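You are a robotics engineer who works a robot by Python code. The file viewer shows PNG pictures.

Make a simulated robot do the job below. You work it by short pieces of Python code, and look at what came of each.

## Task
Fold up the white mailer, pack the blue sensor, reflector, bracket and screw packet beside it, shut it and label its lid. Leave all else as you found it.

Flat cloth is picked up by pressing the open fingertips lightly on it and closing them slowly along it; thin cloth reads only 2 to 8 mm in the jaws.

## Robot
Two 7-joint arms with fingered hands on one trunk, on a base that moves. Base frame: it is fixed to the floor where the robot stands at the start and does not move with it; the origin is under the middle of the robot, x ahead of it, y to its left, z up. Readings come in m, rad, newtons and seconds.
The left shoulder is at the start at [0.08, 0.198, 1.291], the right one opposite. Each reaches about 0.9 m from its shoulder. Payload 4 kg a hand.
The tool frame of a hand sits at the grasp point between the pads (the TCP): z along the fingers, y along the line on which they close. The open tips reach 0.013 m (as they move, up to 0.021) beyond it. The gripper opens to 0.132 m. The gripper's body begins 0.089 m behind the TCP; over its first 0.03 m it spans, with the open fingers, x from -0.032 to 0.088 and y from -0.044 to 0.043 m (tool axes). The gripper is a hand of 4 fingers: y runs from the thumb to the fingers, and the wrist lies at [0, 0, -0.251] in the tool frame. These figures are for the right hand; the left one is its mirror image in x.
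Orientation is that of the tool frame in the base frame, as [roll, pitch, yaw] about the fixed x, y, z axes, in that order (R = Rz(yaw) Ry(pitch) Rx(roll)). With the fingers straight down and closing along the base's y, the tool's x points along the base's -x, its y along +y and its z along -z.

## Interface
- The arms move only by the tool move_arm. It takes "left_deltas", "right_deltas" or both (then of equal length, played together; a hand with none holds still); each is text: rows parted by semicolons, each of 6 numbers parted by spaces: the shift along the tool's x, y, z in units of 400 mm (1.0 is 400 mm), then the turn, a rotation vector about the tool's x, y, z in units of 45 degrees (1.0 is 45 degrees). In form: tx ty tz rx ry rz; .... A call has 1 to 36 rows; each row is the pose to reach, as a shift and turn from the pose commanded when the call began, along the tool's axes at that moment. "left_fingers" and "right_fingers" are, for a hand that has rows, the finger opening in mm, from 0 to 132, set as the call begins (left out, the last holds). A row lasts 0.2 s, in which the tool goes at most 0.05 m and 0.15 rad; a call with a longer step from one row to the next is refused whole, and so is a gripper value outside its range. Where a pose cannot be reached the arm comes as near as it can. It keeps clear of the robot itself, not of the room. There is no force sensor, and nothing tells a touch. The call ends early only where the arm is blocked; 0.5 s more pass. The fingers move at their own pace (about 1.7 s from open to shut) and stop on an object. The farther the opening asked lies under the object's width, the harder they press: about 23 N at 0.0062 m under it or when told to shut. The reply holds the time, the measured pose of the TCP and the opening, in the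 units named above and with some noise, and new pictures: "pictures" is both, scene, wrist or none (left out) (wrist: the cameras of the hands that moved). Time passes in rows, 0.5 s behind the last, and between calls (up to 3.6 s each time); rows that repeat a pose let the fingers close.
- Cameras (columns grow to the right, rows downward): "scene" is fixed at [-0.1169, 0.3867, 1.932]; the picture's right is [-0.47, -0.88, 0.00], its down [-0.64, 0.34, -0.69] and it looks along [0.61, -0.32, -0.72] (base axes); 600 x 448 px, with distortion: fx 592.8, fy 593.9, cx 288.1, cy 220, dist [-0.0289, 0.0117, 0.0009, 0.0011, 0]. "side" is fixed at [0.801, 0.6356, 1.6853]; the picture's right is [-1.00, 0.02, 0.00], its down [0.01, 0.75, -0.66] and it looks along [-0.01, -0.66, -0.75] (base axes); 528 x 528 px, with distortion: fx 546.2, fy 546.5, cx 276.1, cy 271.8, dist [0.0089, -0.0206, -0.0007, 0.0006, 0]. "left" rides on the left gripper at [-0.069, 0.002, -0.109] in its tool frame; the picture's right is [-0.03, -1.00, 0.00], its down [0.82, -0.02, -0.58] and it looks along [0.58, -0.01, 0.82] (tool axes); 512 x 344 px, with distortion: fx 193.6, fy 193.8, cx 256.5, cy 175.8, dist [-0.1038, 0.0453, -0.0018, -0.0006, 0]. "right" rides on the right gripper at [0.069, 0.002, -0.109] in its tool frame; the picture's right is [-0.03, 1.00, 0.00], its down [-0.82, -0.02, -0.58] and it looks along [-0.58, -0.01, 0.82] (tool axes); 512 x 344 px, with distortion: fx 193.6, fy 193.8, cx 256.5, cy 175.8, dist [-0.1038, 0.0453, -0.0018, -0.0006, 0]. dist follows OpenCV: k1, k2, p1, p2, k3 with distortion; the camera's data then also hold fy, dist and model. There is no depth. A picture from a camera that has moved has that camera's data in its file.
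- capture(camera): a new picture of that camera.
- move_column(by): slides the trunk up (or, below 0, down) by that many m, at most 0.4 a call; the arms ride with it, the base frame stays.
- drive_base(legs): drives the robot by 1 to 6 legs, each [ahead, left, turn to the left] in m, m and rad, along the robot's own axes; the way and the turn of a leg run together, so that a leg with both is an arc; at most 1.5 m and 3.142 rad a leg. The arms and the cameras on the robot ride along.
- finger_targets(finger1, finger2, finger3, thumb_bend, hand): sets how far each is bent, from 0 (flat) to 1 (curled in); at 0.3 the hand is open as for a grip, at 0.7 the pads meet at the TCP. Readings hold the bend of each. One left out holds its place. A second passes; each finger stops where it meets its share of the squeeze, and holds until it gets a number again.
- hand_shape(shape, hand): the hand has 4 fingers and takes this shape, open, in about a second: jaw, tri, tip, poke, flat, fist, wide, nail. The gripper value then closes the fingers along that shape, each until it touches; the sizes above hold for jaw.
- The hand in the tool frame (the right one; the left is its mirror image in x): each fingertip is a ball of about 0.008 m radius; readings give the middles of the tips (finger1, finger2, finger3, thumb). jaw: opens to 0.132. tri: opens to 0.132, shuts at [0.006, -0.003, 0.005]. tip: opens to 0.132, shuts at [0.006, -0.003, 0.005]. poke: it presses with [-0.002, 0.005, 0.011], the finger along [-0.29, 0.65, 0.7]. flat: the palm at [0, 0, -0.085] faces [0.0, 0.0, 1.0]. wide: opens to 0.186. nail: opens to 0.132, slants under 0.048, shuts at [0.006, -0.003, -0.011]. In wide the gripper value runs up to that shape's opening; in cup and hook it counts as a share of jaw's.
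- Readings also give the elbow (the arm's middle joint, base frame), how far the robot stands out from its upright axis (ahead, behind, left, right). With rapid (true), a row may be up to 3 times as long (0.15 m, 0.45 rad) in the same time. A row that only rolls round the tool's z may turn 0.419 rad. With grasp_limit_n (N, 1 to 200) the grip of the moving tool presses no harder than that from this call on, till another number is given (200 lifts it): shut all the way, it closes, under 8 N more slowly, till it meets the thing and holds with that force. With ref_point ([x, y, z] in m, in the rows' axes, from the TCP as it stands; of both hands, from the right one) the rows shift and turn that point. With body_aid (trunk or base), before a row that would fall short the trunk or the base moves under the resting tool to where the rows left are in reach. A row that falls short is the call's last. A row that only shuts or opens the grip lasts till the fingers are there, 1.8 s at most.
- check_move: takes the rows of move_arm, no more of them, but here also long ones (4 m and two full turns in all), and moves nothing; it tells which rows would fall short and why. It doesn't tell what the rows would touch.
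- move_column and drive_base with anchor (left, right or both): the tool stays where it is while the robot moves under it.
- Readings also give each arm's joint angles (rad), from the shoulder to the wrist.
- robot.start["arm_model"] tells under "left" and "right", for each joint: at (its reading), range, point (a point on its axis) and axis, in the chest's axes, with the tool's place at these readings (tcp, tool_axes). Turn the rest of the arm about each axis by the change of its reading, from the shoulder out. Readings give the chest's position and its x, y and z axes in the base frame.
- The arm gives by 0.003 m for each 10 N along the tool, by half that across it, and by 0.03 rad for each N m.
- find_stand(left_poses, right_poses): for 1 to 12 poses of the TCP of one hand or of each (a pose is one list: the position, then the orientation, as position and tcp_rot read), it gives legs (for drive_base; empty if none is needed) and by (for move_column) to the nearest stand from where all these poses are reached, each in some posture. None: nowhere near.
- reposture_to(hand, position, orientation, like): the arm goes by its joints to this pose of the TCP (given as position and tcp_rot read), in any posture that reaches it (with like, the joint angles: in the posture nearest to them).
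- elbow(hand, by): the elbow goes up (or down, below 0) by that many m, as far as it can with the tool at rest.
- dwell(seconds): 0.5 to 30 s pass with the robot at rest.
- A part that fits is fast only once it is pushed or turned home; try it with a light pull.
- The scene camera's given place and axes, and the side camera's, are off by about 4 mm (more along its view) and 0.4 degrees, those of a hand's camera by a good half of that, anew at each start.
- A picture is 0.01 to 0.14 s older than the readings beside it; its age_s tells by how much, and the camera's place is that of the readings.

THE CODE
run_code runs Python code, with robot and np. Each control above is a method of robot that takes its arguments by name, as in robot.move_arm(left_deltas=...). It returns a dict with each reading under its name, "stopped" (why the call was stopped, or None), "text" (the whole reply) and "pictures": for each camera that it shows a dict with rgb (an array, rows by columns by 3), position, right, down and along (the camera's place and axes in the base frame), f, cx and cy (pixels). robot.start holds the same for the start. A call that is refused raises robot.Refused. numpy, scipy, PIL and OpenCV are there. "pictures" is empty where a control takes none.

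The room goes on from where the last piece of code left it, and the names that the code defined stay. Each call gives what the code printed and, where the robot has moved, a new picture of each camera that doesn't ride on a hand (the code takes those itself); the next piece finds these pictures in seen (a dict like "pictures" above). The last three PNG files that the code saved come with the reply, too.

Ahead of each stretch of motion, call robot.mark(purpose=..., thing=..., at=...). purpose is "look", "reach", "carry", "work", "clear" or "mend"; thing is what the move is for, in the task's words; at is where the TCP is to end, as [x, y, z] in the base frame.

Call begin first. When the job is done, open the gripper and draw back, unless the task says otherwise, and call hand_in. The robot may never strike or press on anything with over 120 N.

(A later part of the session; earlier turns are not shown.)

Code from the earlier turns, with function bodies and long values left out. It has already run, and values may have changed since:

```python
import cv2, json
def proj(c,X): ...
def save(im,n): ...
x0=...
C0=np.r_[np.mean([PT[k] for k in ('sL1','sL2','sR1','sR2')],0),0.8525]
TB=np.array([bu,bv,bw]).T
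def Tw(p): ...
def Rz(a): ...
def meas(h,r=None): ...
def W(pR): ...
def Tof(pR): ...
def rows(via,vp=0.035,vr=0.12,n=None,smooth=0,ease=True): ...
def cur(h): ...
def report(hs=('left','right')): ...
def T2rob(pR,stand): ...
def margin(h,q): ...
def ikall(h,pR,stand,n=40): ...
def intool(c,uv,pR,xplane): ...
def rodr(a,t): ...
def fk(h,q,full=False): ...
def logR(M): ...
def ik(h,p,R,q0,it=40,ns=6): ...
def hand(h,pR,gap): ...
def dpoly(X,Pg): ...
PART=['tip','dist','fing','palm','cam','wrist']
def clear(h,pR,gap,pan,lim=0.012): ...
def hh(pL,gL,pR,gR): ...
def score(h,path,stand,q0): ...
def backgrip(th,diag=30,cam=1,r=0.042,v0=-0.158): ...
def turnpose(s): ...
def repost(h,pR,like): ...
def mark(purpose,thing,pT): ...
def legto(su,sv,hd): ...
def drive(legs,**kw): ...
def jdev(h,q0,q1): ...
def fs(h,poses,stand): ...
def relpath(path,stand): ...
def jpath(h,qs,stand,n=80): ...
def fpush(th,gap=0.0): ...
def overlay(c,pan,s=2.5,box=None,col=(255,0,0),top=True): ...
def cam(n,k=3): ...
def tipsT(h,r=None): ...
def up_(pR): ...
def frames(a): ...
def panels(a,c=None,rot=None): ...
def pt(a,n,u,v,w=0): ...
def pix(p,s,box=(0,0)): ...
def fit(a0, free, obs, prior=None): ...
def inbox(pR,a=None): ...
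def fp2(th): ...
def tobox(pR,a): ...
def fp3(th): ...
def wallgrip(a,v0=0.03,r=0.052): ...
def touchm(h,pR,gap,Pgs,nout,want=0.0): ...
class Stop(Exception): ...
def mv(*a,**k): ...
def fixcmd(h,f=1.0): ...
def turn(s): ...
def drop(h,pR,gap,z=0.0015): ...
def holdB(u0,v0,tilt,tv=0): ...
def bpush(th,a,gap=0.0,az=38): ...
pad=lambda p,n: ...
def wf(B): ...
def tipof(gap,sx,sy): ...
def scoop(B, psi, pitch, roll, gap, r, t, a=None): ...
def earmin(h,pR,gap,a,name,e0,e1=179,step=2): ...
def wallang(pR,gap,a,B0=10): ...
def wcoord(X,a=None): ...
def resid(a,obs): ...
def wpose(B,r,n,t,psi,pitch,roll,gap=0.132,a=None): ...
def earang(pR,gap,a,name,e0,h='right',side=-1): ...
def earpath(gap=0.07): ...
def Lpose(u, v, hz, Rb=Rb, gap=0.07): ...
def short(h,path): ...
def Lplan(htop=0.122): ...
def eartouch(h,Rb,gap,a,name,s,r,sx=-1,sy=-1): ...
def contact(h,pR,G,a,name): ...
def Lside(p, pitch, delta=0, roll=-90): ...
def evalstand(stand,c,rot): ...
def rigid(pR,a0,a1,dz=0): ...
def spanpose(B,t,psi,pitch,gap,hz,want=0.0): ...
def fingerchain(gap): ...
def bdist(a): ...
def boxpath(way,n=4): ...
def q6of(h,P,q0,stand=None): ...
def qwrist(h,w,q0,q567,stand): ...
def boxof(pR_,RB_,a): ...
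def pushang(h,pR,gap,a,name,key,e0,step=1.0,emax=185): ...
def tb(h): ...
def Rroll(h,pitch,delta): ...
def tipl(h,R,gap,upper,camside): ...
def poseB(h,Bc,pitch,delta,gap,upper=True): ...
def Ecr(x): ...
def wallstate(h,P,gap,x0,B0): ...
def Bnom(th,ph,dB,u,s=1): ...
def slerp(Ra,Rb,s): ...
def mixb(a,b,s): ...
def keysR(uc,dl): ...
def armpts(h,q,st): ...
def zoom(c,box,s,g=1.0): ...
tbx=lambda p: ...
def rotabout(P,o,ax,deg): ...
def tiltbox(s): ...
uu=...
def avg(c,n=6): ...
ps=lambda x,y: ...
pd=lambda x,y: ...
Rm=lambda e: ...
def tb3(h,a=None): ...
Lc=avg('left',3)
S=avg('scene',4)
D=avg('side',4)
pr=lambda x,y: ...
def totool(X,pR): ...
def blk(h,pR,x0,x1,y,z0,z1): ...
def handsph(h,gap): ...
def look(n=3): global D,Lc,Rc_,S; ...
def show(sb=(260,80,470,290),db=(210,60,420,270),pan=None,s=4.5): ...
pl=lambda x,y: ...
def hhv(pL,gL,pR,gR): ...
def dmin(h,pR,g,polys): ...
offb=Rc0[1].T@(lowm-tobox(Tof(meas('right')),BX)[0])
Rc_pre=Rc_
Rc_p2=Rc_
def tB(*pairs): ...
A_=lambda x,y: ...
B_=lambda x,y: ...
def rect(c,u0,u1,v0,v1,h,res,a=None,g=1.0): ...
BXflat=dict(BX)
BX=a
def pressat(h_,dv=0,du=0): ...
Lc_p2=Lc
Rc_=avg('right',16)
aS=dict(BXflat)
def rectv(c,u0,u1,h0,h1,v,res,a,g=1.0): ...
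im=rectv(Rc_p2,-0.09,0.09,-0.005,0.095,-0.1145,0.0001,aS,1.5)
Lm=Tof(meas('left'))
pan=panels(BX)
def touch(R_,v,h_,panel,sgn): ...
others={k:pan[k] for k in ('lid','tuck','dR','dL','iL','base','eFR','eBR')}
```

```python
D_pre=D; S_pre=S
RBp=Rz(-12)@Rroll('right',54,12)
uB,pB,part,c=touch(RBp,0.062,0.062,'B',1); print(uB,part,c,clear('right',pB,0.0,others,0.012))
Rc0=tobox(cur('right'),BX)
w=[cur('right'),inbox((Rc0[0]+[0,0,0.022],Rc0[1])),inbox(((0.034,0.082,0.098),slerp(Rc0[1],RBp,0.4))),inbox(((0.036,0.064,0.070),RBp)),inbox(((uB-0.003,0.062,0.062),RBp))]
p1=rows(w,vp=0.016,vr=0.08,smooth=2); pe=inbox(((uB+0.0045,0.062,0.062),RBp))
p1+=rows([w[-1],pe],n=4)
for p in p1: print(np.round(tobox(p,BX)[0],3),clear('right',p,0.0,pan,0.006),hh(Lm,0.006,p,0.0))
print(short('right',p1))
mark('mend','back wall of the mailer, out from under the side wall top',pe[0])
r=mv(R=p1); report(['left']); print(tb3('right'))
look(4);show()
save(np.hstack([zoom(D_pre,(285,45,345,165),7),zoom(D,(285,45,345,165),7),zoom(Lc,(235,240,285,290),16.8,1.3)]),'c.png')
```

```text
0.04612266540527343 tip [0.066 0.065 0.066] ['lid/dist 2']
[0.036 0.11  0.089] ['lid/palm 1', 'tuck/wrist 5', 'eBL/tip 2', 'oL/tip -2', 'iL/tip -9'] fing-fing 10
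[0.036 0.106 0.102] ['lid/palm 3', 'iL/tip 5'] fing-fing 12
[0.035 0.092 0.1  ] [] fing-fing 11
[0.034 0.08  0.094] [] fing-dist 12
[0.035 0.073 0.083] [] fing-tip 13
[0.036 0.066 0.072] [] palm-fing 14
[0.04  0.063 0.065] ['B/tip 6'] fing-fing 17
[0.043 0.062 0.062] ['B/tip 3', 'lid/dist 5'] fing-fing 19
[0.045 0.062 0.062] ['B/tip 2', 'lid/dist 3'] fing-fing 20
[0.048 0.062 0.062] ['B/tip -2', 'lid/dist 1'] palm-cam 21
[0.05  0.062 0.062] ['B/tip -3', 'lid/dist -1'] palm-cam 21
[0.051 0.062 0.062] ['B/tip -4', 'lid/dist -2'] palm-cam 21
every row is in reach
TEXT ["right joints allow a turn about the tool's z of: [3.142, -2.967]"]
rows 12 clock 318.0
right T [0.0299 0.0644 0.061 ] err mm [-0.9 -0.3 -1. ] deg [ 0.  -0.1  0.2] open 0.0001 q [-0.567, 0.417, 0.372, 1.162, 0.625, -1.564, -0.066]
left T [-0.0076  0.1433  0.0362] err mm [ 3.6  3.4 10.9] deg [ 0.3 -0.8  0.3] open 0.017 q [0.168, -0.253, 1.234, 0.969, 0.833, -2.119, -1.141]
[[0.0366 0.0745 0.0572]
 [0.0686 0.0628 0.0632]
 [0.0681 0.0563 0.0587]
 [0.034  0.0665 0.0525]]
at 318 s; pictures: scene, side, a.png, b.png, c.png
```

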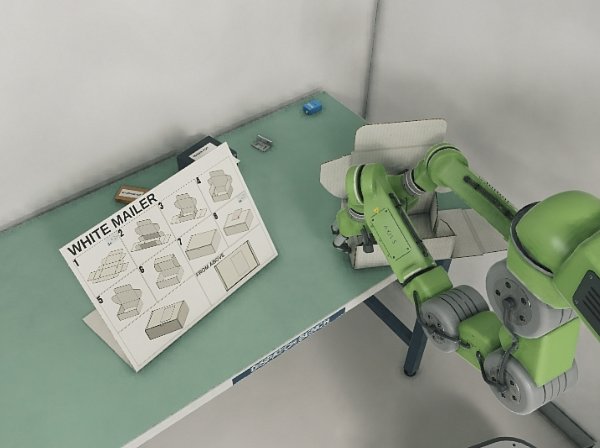

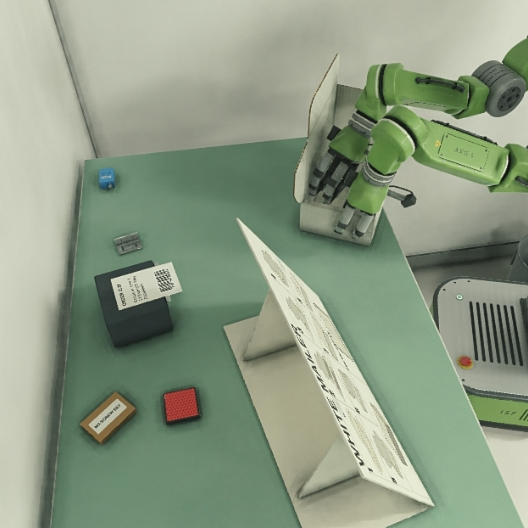

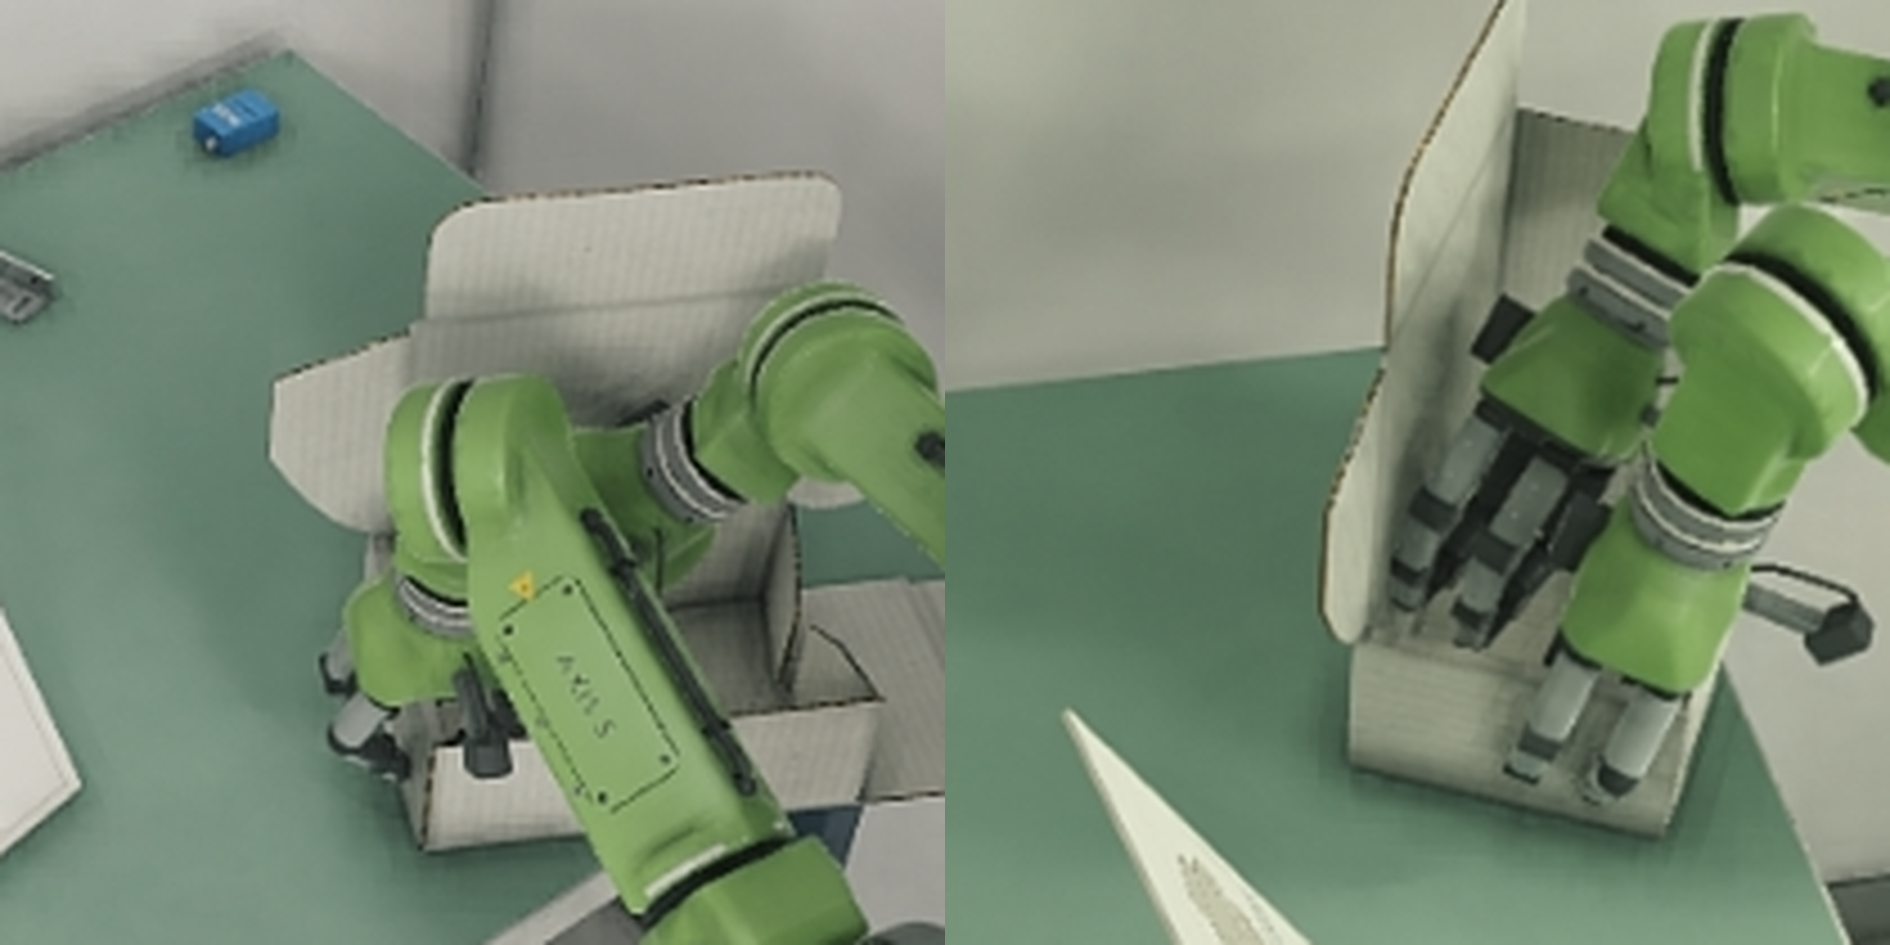

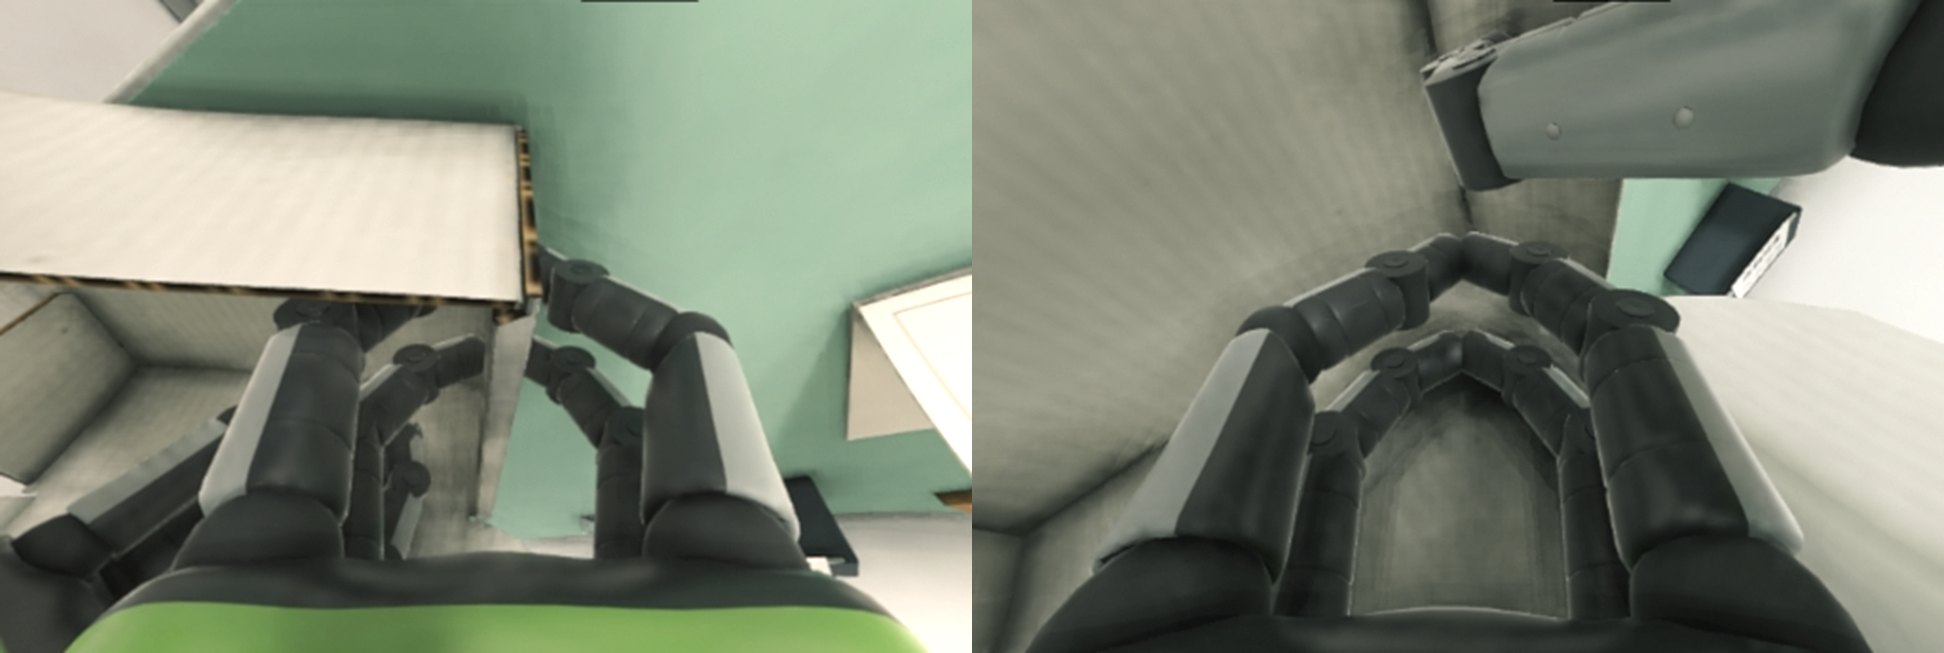

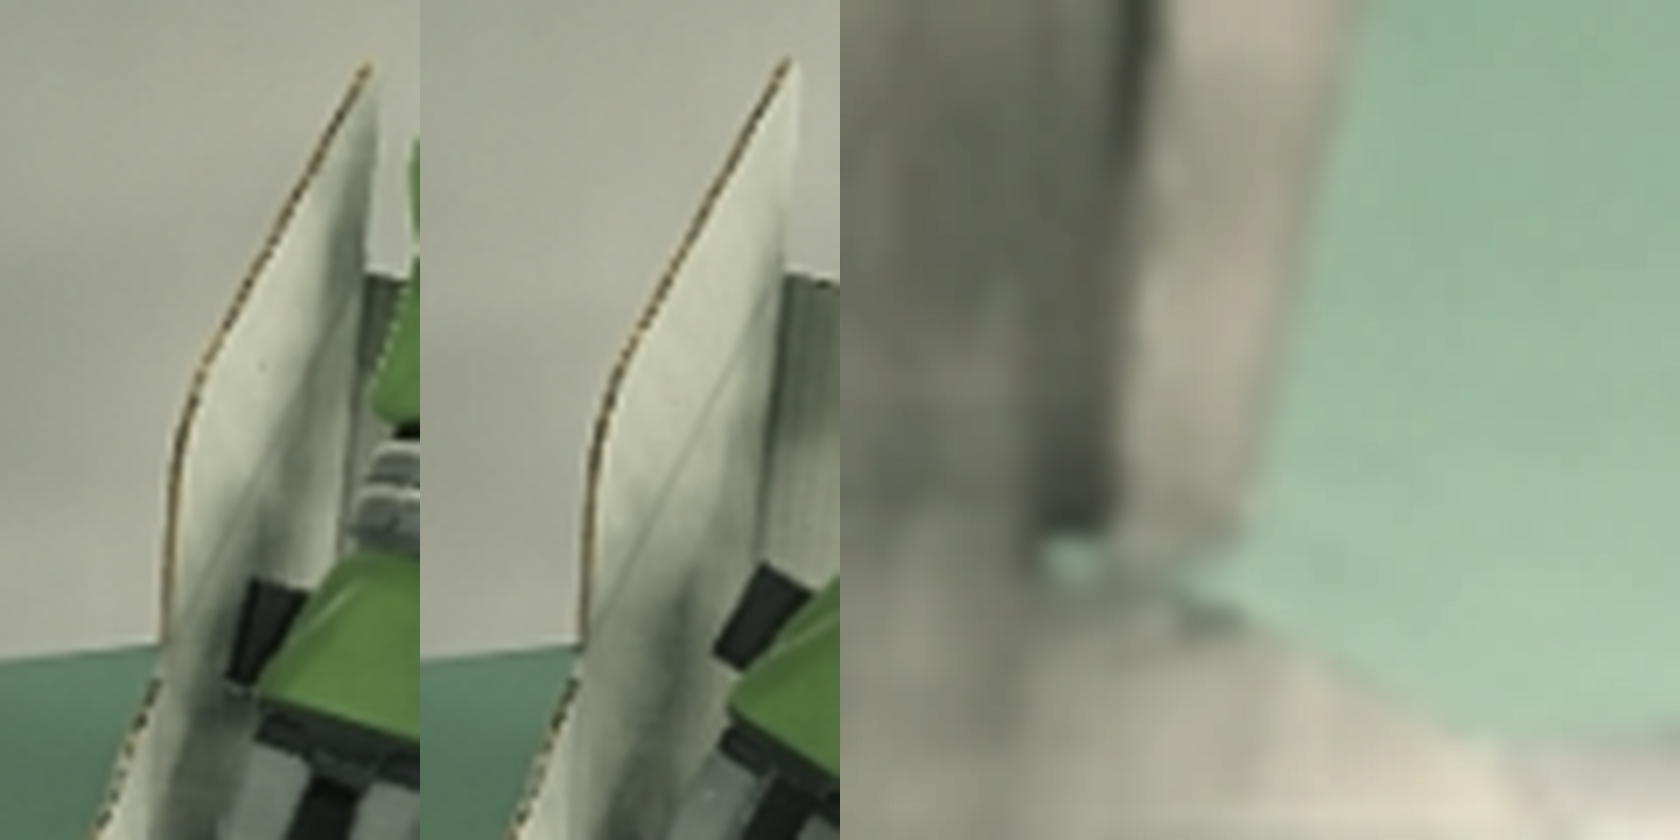

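```python
def lidx(c):
    g=c['rgb'].astype(float); out=[]
    for y in range(112,130):
        row=g[y,290:322,2]; i=row.argmin(); w_=np.clip(np.median(row[max(0,i-6):max(1,i-2)])-row[i-2:i+3],0,None); out.append(290+i-2+(w_@np.arange(5))/w_.sum())
    return np.mean(out)
x0=lidx(D); print(x0,lidx(D_pre))
uu=uB+0.0045; step=0.0035
for k in range(4):
    uu+=step; pe=inbox(((uu,0.062,0.062),RBp))
    mark('mend','back wall of the mailer, out from under the side wall top',pe[0])
    r=mv(R=rows([cur('right'),pe],n=3),show=False)
    D=avg('side',3); deg=(x0-lidx(D))/2.9; print(round(uu,4),'deg',round(deg,2),np.round((Tof(meas('right'))[0]-pe[0])*1000,1))
    if deg>2.0: break
    step=0.003 if deg<0.3 else min(0.003,(2.8-deg)*0.0011+0.0003)
look(4);show()
save(np.hstack([zoom(D_pre,(285,45,345,165),7),zoom(D,(285,45,345,165),7),zoom(Lc,(235,240,285,290),16.8,1.3)]),'c.png')
```

```text
Traceback (most recent call last):
  File "code231", line 6, in <module>
    x0=lidx(D); print(x0,lidx(D_pre))
                         ~~~~^^^^^^^
  File "code231", line 4, in lidx
    row=g[y,290:322,2]; i=row.argmin(); w_=np.clip(np.median(row[max(0,i-6):max(1,i-2)])-row[i-2:i+3],0,None); out.append(290+i-2+(w_@np.arange(5))/w_.sum())
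                                                                                                                                   ~~^~~~~~~~~~~~~
ValueError: matmul: Input operand 1 has a mismatch in its core dimension 0, with gufunc signature (n?,k),(k,m?)->(n?,m?) (size 5 is different from 3)
at 318 s; pictures: none, as the robot has not moved
```

```python
def lidx(c):
    g=c['rgb'].astype(float); out=[]
    for y in range(110,122):
        row=g[y,:,2]; i=292+row[292:313].argmin(); w_=np.clip(np.median(row[i-6:i-2])-row[i-2:i+3],0,None); out.append(i-2+(w_@np.arange(5))/w_.sum())
    return np.mean(out)
x0=lidx(D); print(x0,lidx(D_pre)); assert abs(x0-lidx(D_pre))<0.7 and 306<x0<312
uu=uB+0.0045; step=0.0035
for k in range(4):
    uu+=step; pe=inbox(((uu,0.062,0.062),RBp))
    mark('mend','back wall of the mailer, out from under the side wall top',pe[0])
    r=mv(R=rows([cur('right'),pe],n=3),show=False)
    D=avg('side',3); deg=(x0-lidx(D))/2.9; print(round(uu,4),'deg',round(deg,2),np.round((Tof(meas('right'))[0]-pe[0])*1000,1))
    if deg>2.0: break
    step=0.003 if deg<0.3 else min(0.003,(2.8-deg)*0.0011+0.0003)
look(4);show()
save(np.hstack([zoom(D_pre,(285,45,345,165),7),zoom(D,(285,45,345,165),7),zoom(Lc,(235,240,285,290),16.8,1.3)]),'c.png')
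```

```text
308.9309757682476 309.3555993509238
TEXT ["right joints allow a turn about the tool's z of: [3.142, -2.967]"]
0.0541 deg 1.31 [-0.7  0.6 -0.9]
TEXT ["right joints allow a turn about the tool's z of: [3.142, -2.967]"]
0.0561 deg 2.88 [ 0.3  0.7 -0. ]
at 320 s; pictures: scene, side, a.png, b.png, c.png
```

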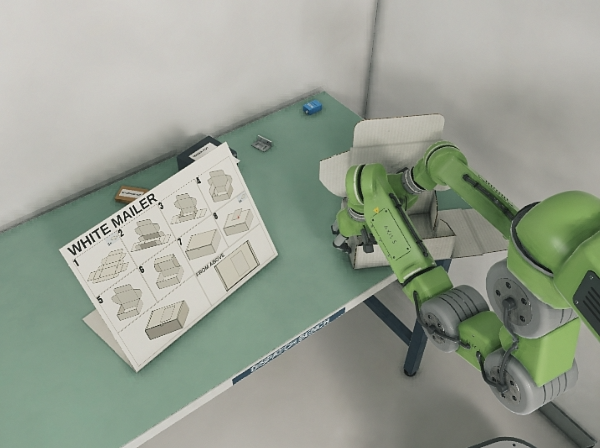

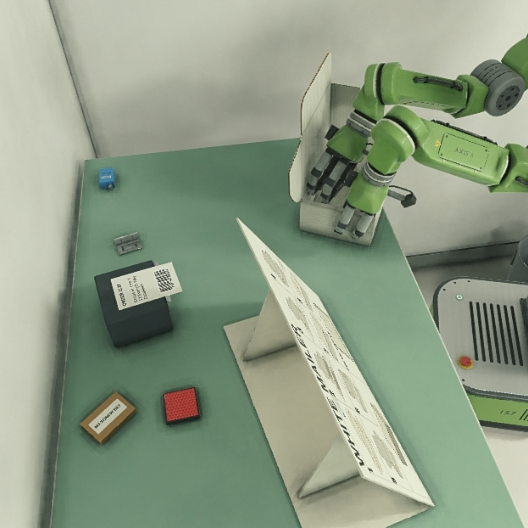

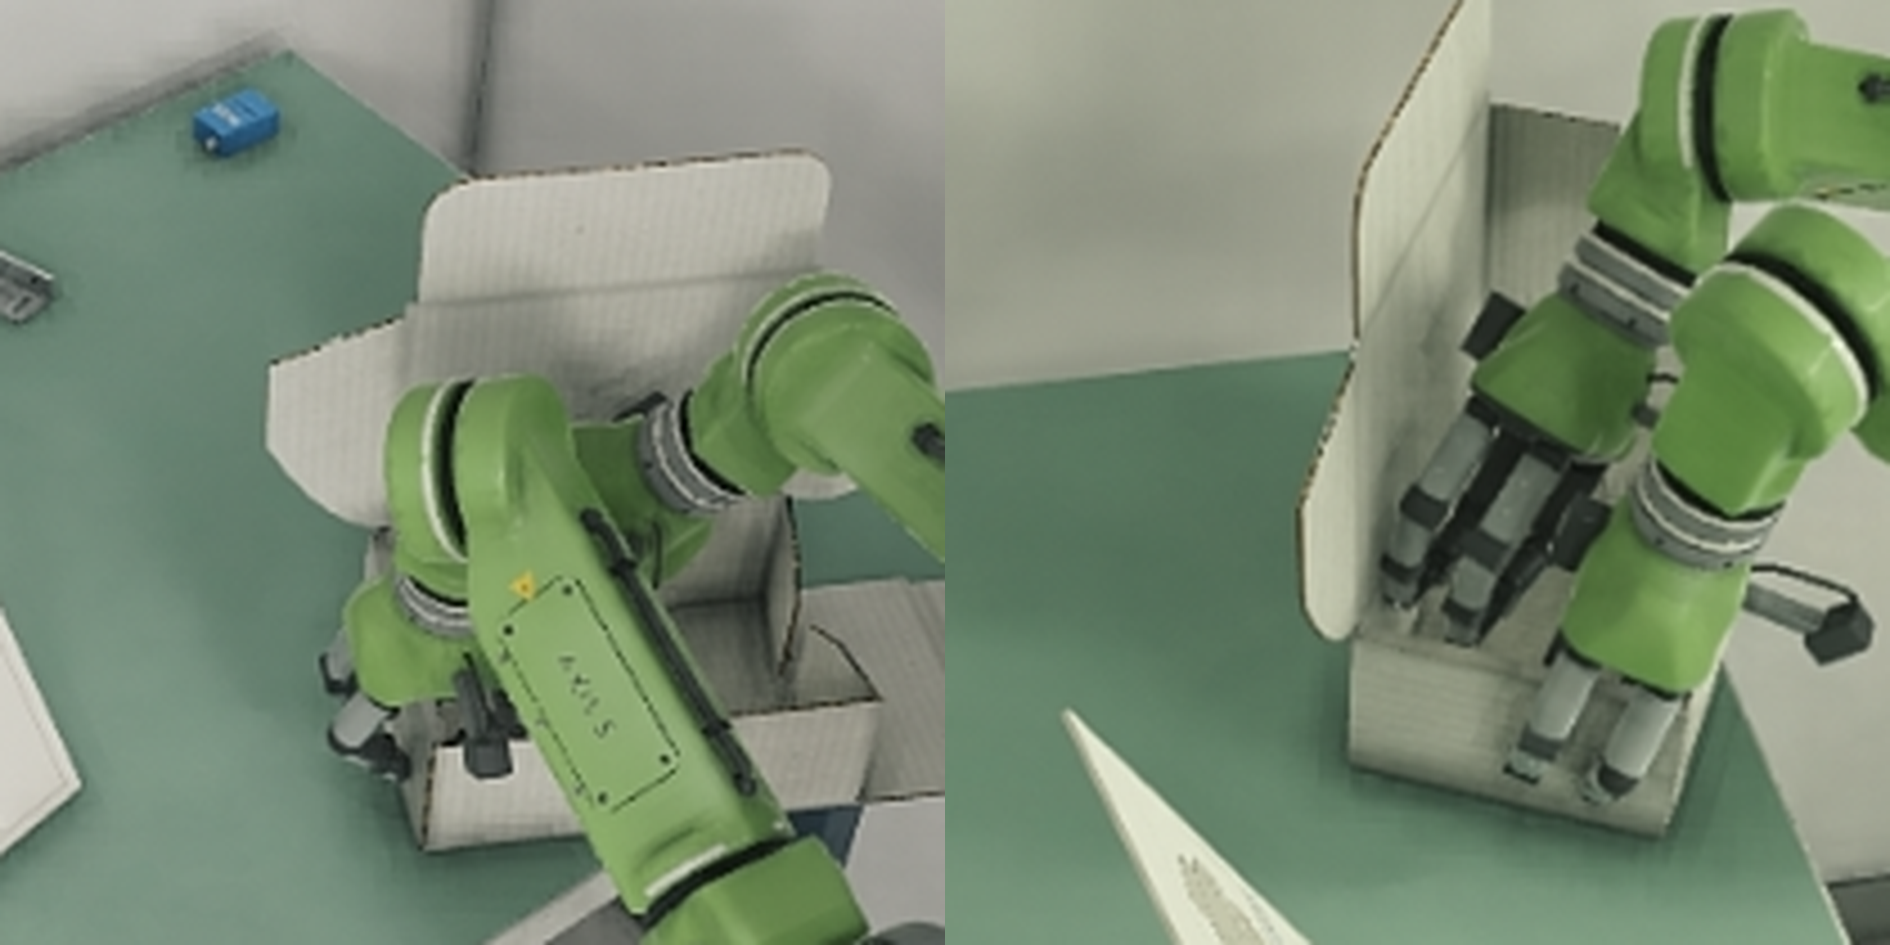

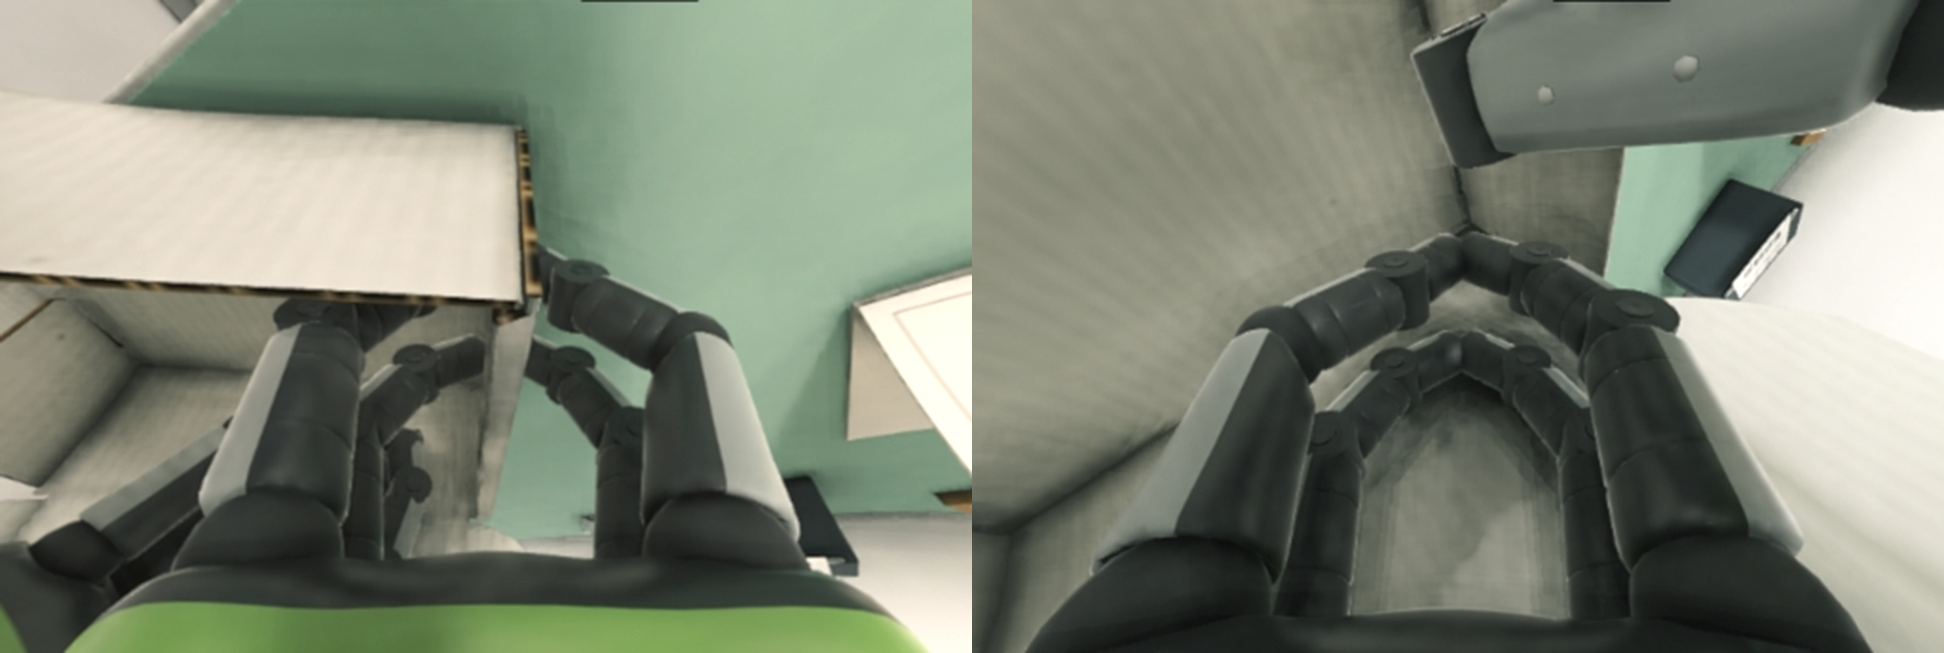

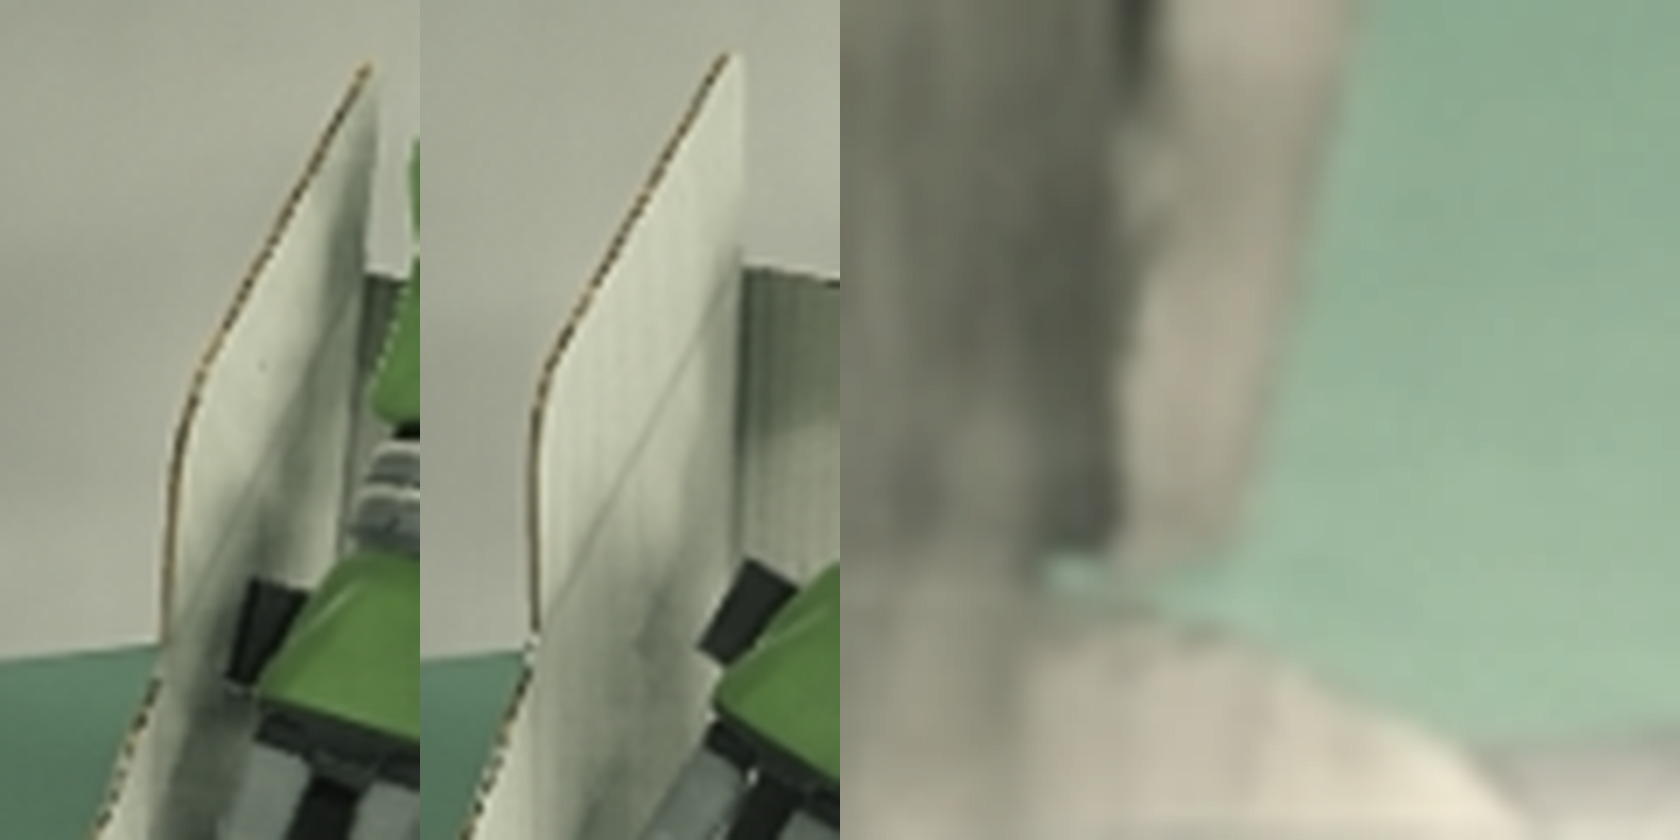

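```python
BX.update(B=89,lid=-1); pan=panels(BX)
def fy(c):
    g=c['rgb'].astype(float).mean(2); out=[]
    for x in range(230,255,2):
        col=g[120:170,x]; d=np.diff(col); i=d.argmin(); w_=np.clip(-d[i-1:i+2],0,None); out.append(120+i-1+(w_@np.arange(3))/w_.sum()+0.5)
    return np.mean(out)
y0=fy(Lc); sc=(proj(Lc,Tw(pt(dict(BX,F=92.3),'F',-0.1565,0.105))[None])[0,1]-proj(Lc,Tw(pt(dict(BX,F=89.3),'F',-0.1565,0.105))[None])[0,1])/3; print(y0,sc)
RFp=Rz(3)@Rroll('right',53,-5)
uF,pF,part,c=touch(RFp,0.022,0.064,'F',-1); print(uF,part,c,clear('right',pF,0.0,others,0.012),hh(Lm,0.006,pF,0.0))
w=[cur('right'),inbox(((0.036,0.040,0.063),RBp)),inbox(((0.0,0.020,0.064),slerp(RBp,RFp,0.55))),inbox(((uF+0.016,0.022,0.064),RFp)),inbox(((uF+0.003,0.022,0.064),RFp))]
p1=rows(w,vp=0.02,vr=0.08,smooth=2)
for p in p1: print(np.round(tobox(p,BX)[0],3),clear('right',p,0.0,pan,0.006),hh(Lm,0.006,p,0.0))
assert min(hhv(Lm,0.006,p,0.0) for p in p1)>0.006
mark('mend','front wall of the mailer, out from under the side wall top',w[-1][0])
r=mv(R=p1); uu=uF+0.003
for k in range(5):
    Lc=avg('left',2); deg=(y0-fy(Lc))/sc; print(round(uu,4),'deg',round(deg,2),'lid',round((x0-lidx(avg('side',2)))/2.9,2))
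    if deg>2.3: break
    uu-=0.0042 if deg<0.3 else min(0.004,(3.1-deg)*0.0013+0.0003); pe=inbox(((uu,0.022,0.064),RFp))
    r=mv(R=rows([cur('right'),pe],n=3),show=False)
look(4);show()
save(np.hstack([zoom(Lc_p2,(245,130,305,190),11,1.2),zoom(Lc,(245,130,305,190),11,1.2)]),'c.png')
```

```text
156.18081238309614 3.1539462781478087
-0.04670391082763671 tip [-0.065  0.029  0.066] [] fing-fing 23
[0.05  0.055 0.062] ['B/tip 0', 'lid/dist 3'] fing-fing 26
[0.036 0.041 0.063] [] fing-fing 18
[0.025 0.034 0.063] [] fing-fing 15
[0.015 0.028 0.064] [] fing-fing 16
[0.005 0.023 0.064] [] fing-fing 21
[-0.006  0.02   0.064] [] fing-fing 25
[-0.016  0.021  0.064] [] fing-dist 27
[-0.027  0.022  0.064] [] fing-fing 24
[-0.038  0.022  0.064] [] fing-fing 22
[-0.044  0.022  0.064] ['F/tip 3'] fing-fing 23
TEXT ["right joints allow a turn about the tool's z of: [3.316, -2.793]"]
rows 10 clock 322.3
right T [-0.0698  0.0762  0.0639] err mm [ 0.7 -3.2 -0.1] deg [-0.2 -0.2 -0.2] open 0.0001 q [-0.457, 0.281, 0.506, 1.222, 1.26, -2.044, -0.159]
-0.0437 deg 0.12 lid 2.83
TEXT ["right joints allow a turn about the tool's z of: [3.316, -2.793]"]
-0.0479 deg 1.15 lid 2.55
TEXT ["right joints allow a turn about the tool's z of: [3.316, -2.793]"]
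-0.0507 deg 2.58 lid 2.49
at 324 s; pictures: scene, side, a.png, b.png, c.png
```

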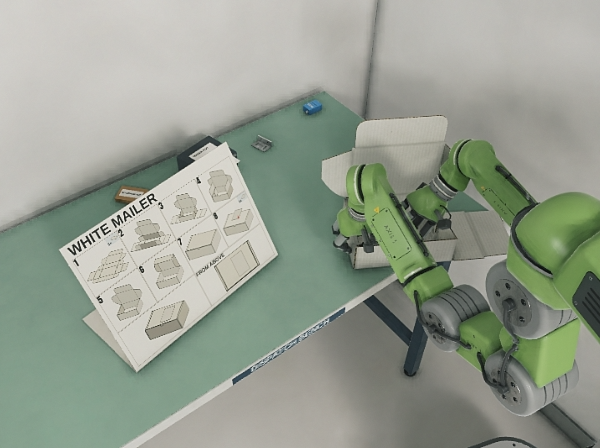

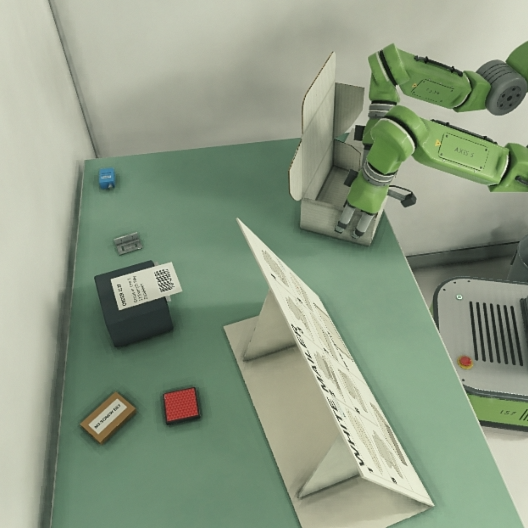

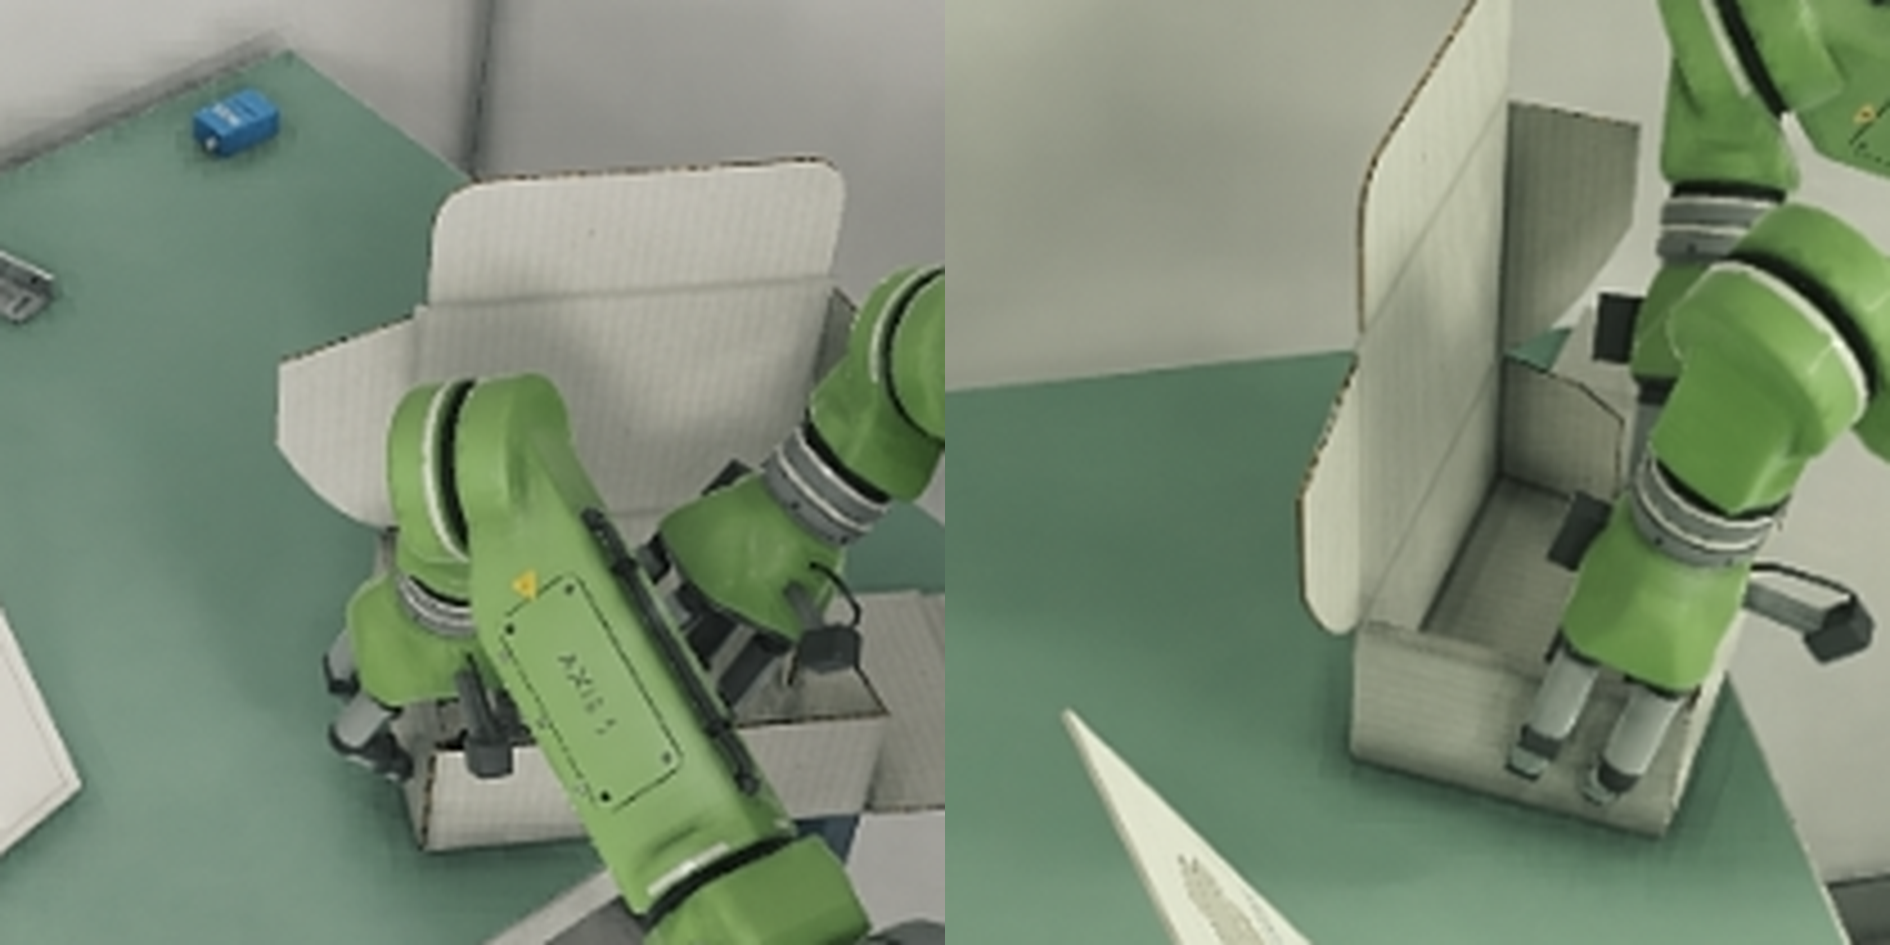

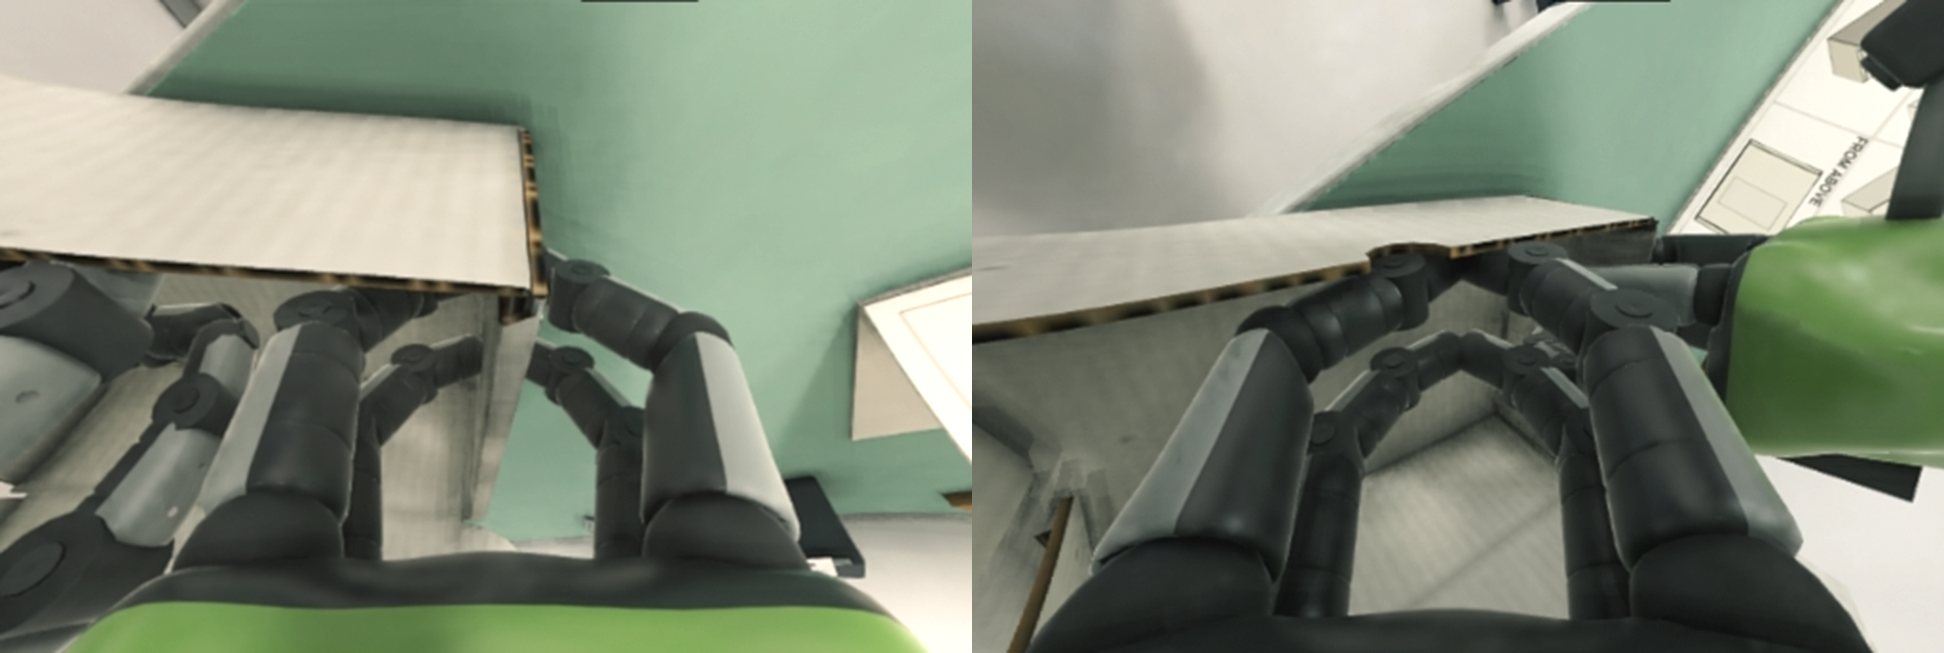

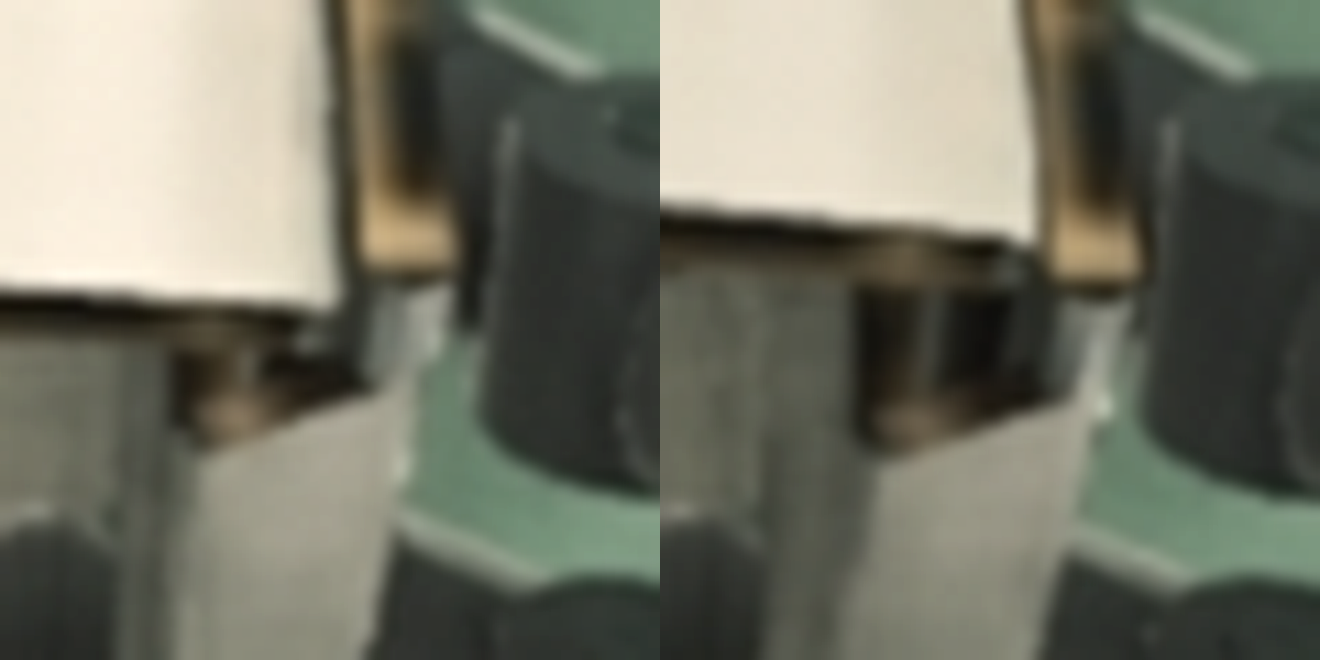

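```python
def turnbox(a,about,deg):
    c=rotabout((np.array([a['cu'],a['cv'],0]),np.eye(3)),np.array([about[0],about[1],0]),np.array([0,0,1.]),deg)[0]; return dict(a,cu=c[0],cv=c[1],rot=a['rot']+deg)
Lm=Tof(meas('left')); BX=turnbox(BX,Lm[0],-1.0); sh=Rz(BX['rot'])@[0.002,0,0]; BX['cu']+=sh[0]; BX['cv']+=sh[1]; BX.update(F=89.5); pan=panels(BX); print(tb3('left'))
Rn=Rz(-6)@Rroll('right',45,0)
def pressat(h_,dv=0,du=0): return inbox((np.array([0.035+du,0.1110+dv,h_])-Rn@offb,Rn))
Rc0=tobox(cur('right'),BX)
w=[cur('right'),inbox(((-0.025,0.016,0.078),Rc0[1])),inbox(((0.015,0.030,0.105),slerp(Rc0[1],Rn,0.7))),pressat(0.112,-0.03,-0.002),pressat(0.103)]
p1=rows(w,vp=0.028,vr=0.1,smooth=3)
p2=rows([pressat(0.103),pressat(0.092)],n=3,ease=False)+rows([pressat(0.092),pressat(0.074)],n=5)
for p in p1: print(np.round(tobox(p,BX)[0],3),clear('right',p,0.0,pan,0.008),hh(Lm,0.006,p,0.0))
assert min(hhv(Lm,0.006,p,0.0) for p in p1)>0.005
Lc_p2=Lc
mark('work','top of the left side wall of the mailer',p2[-1][0])
r=mv(R=p1+p2); report(['left']); print(r['right_bend'],tb3('right'),tb3('left'))
look(4);show()
save(np.hstack([zoom(Lc_p2,(245,130,305,190),11,1.2),zoom(Lc,(245,130,305,190),11,1.2),zoom(Rc_,(120,20,240,170),4.4,1.5)]),'c.png')
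```

```text
[[-0.0424  0.1032  0.0311]
 [-0.0061  0.1019  0.04  ]
 [-0.007   0.1217  0.0361]
 [-0.0418  0.122   0.0289]]
[-0.04   0.019  0.07 ] [] fing-dist 24
[-0.018  0.019  0.083] [] fing-tip 28
[0.001 0.025 0.096] [] fing-tip 21
[0.018 0.039 0.107] [] fing-tip 16
[0.027 0.063 0.114] [] fing-tip 14
[0.034 0.087 0.116] [] fing-dist 18
[0.035 0.102 0.112] [] fing-fing 15
[0.035 0.11  0.109] [] fing-fing 15
TEXT ["right joints allow a turn about the tool's z of: [3.316, -2.618]"]
rows 16 clock 327.9
right T [0.0446 0.1109 0.0935] err mm [ 0.8 -0.5 13.1] deg [ 0.3 -0.8 -0.1] open 0.0001 q [-0.51, 0.564, 0.332, 1.002, 0.974, -1.534, -0.284]
left T [-0.0079  0.1432  0.0359] err mm [ 3.3  3.3 10.6] deg [ 0.1 -1.1  0.1] open 0.0172 q [0.168, -0.258, 1.262, 0.937, 0.831, -2.11, -1.15]
[0.7, 0.7, 0.73, 0.71] [[0.0192 0.1211 0.0938]
 [0.0548 0.1163 0.0945]
 [0.0538 0.1092 0.09  ]
 [0.0175 0.1131 0.0899]] [[-0.0427  0.1035  0.0309]
 [-0.0064  0.1022  0.04  ]
 [-0.0072  0.122   0.0361]
 [-0.042   0.1223  0.0288]]
at 328 s; pictures: scene, side, a.png, b.png, c.png
```

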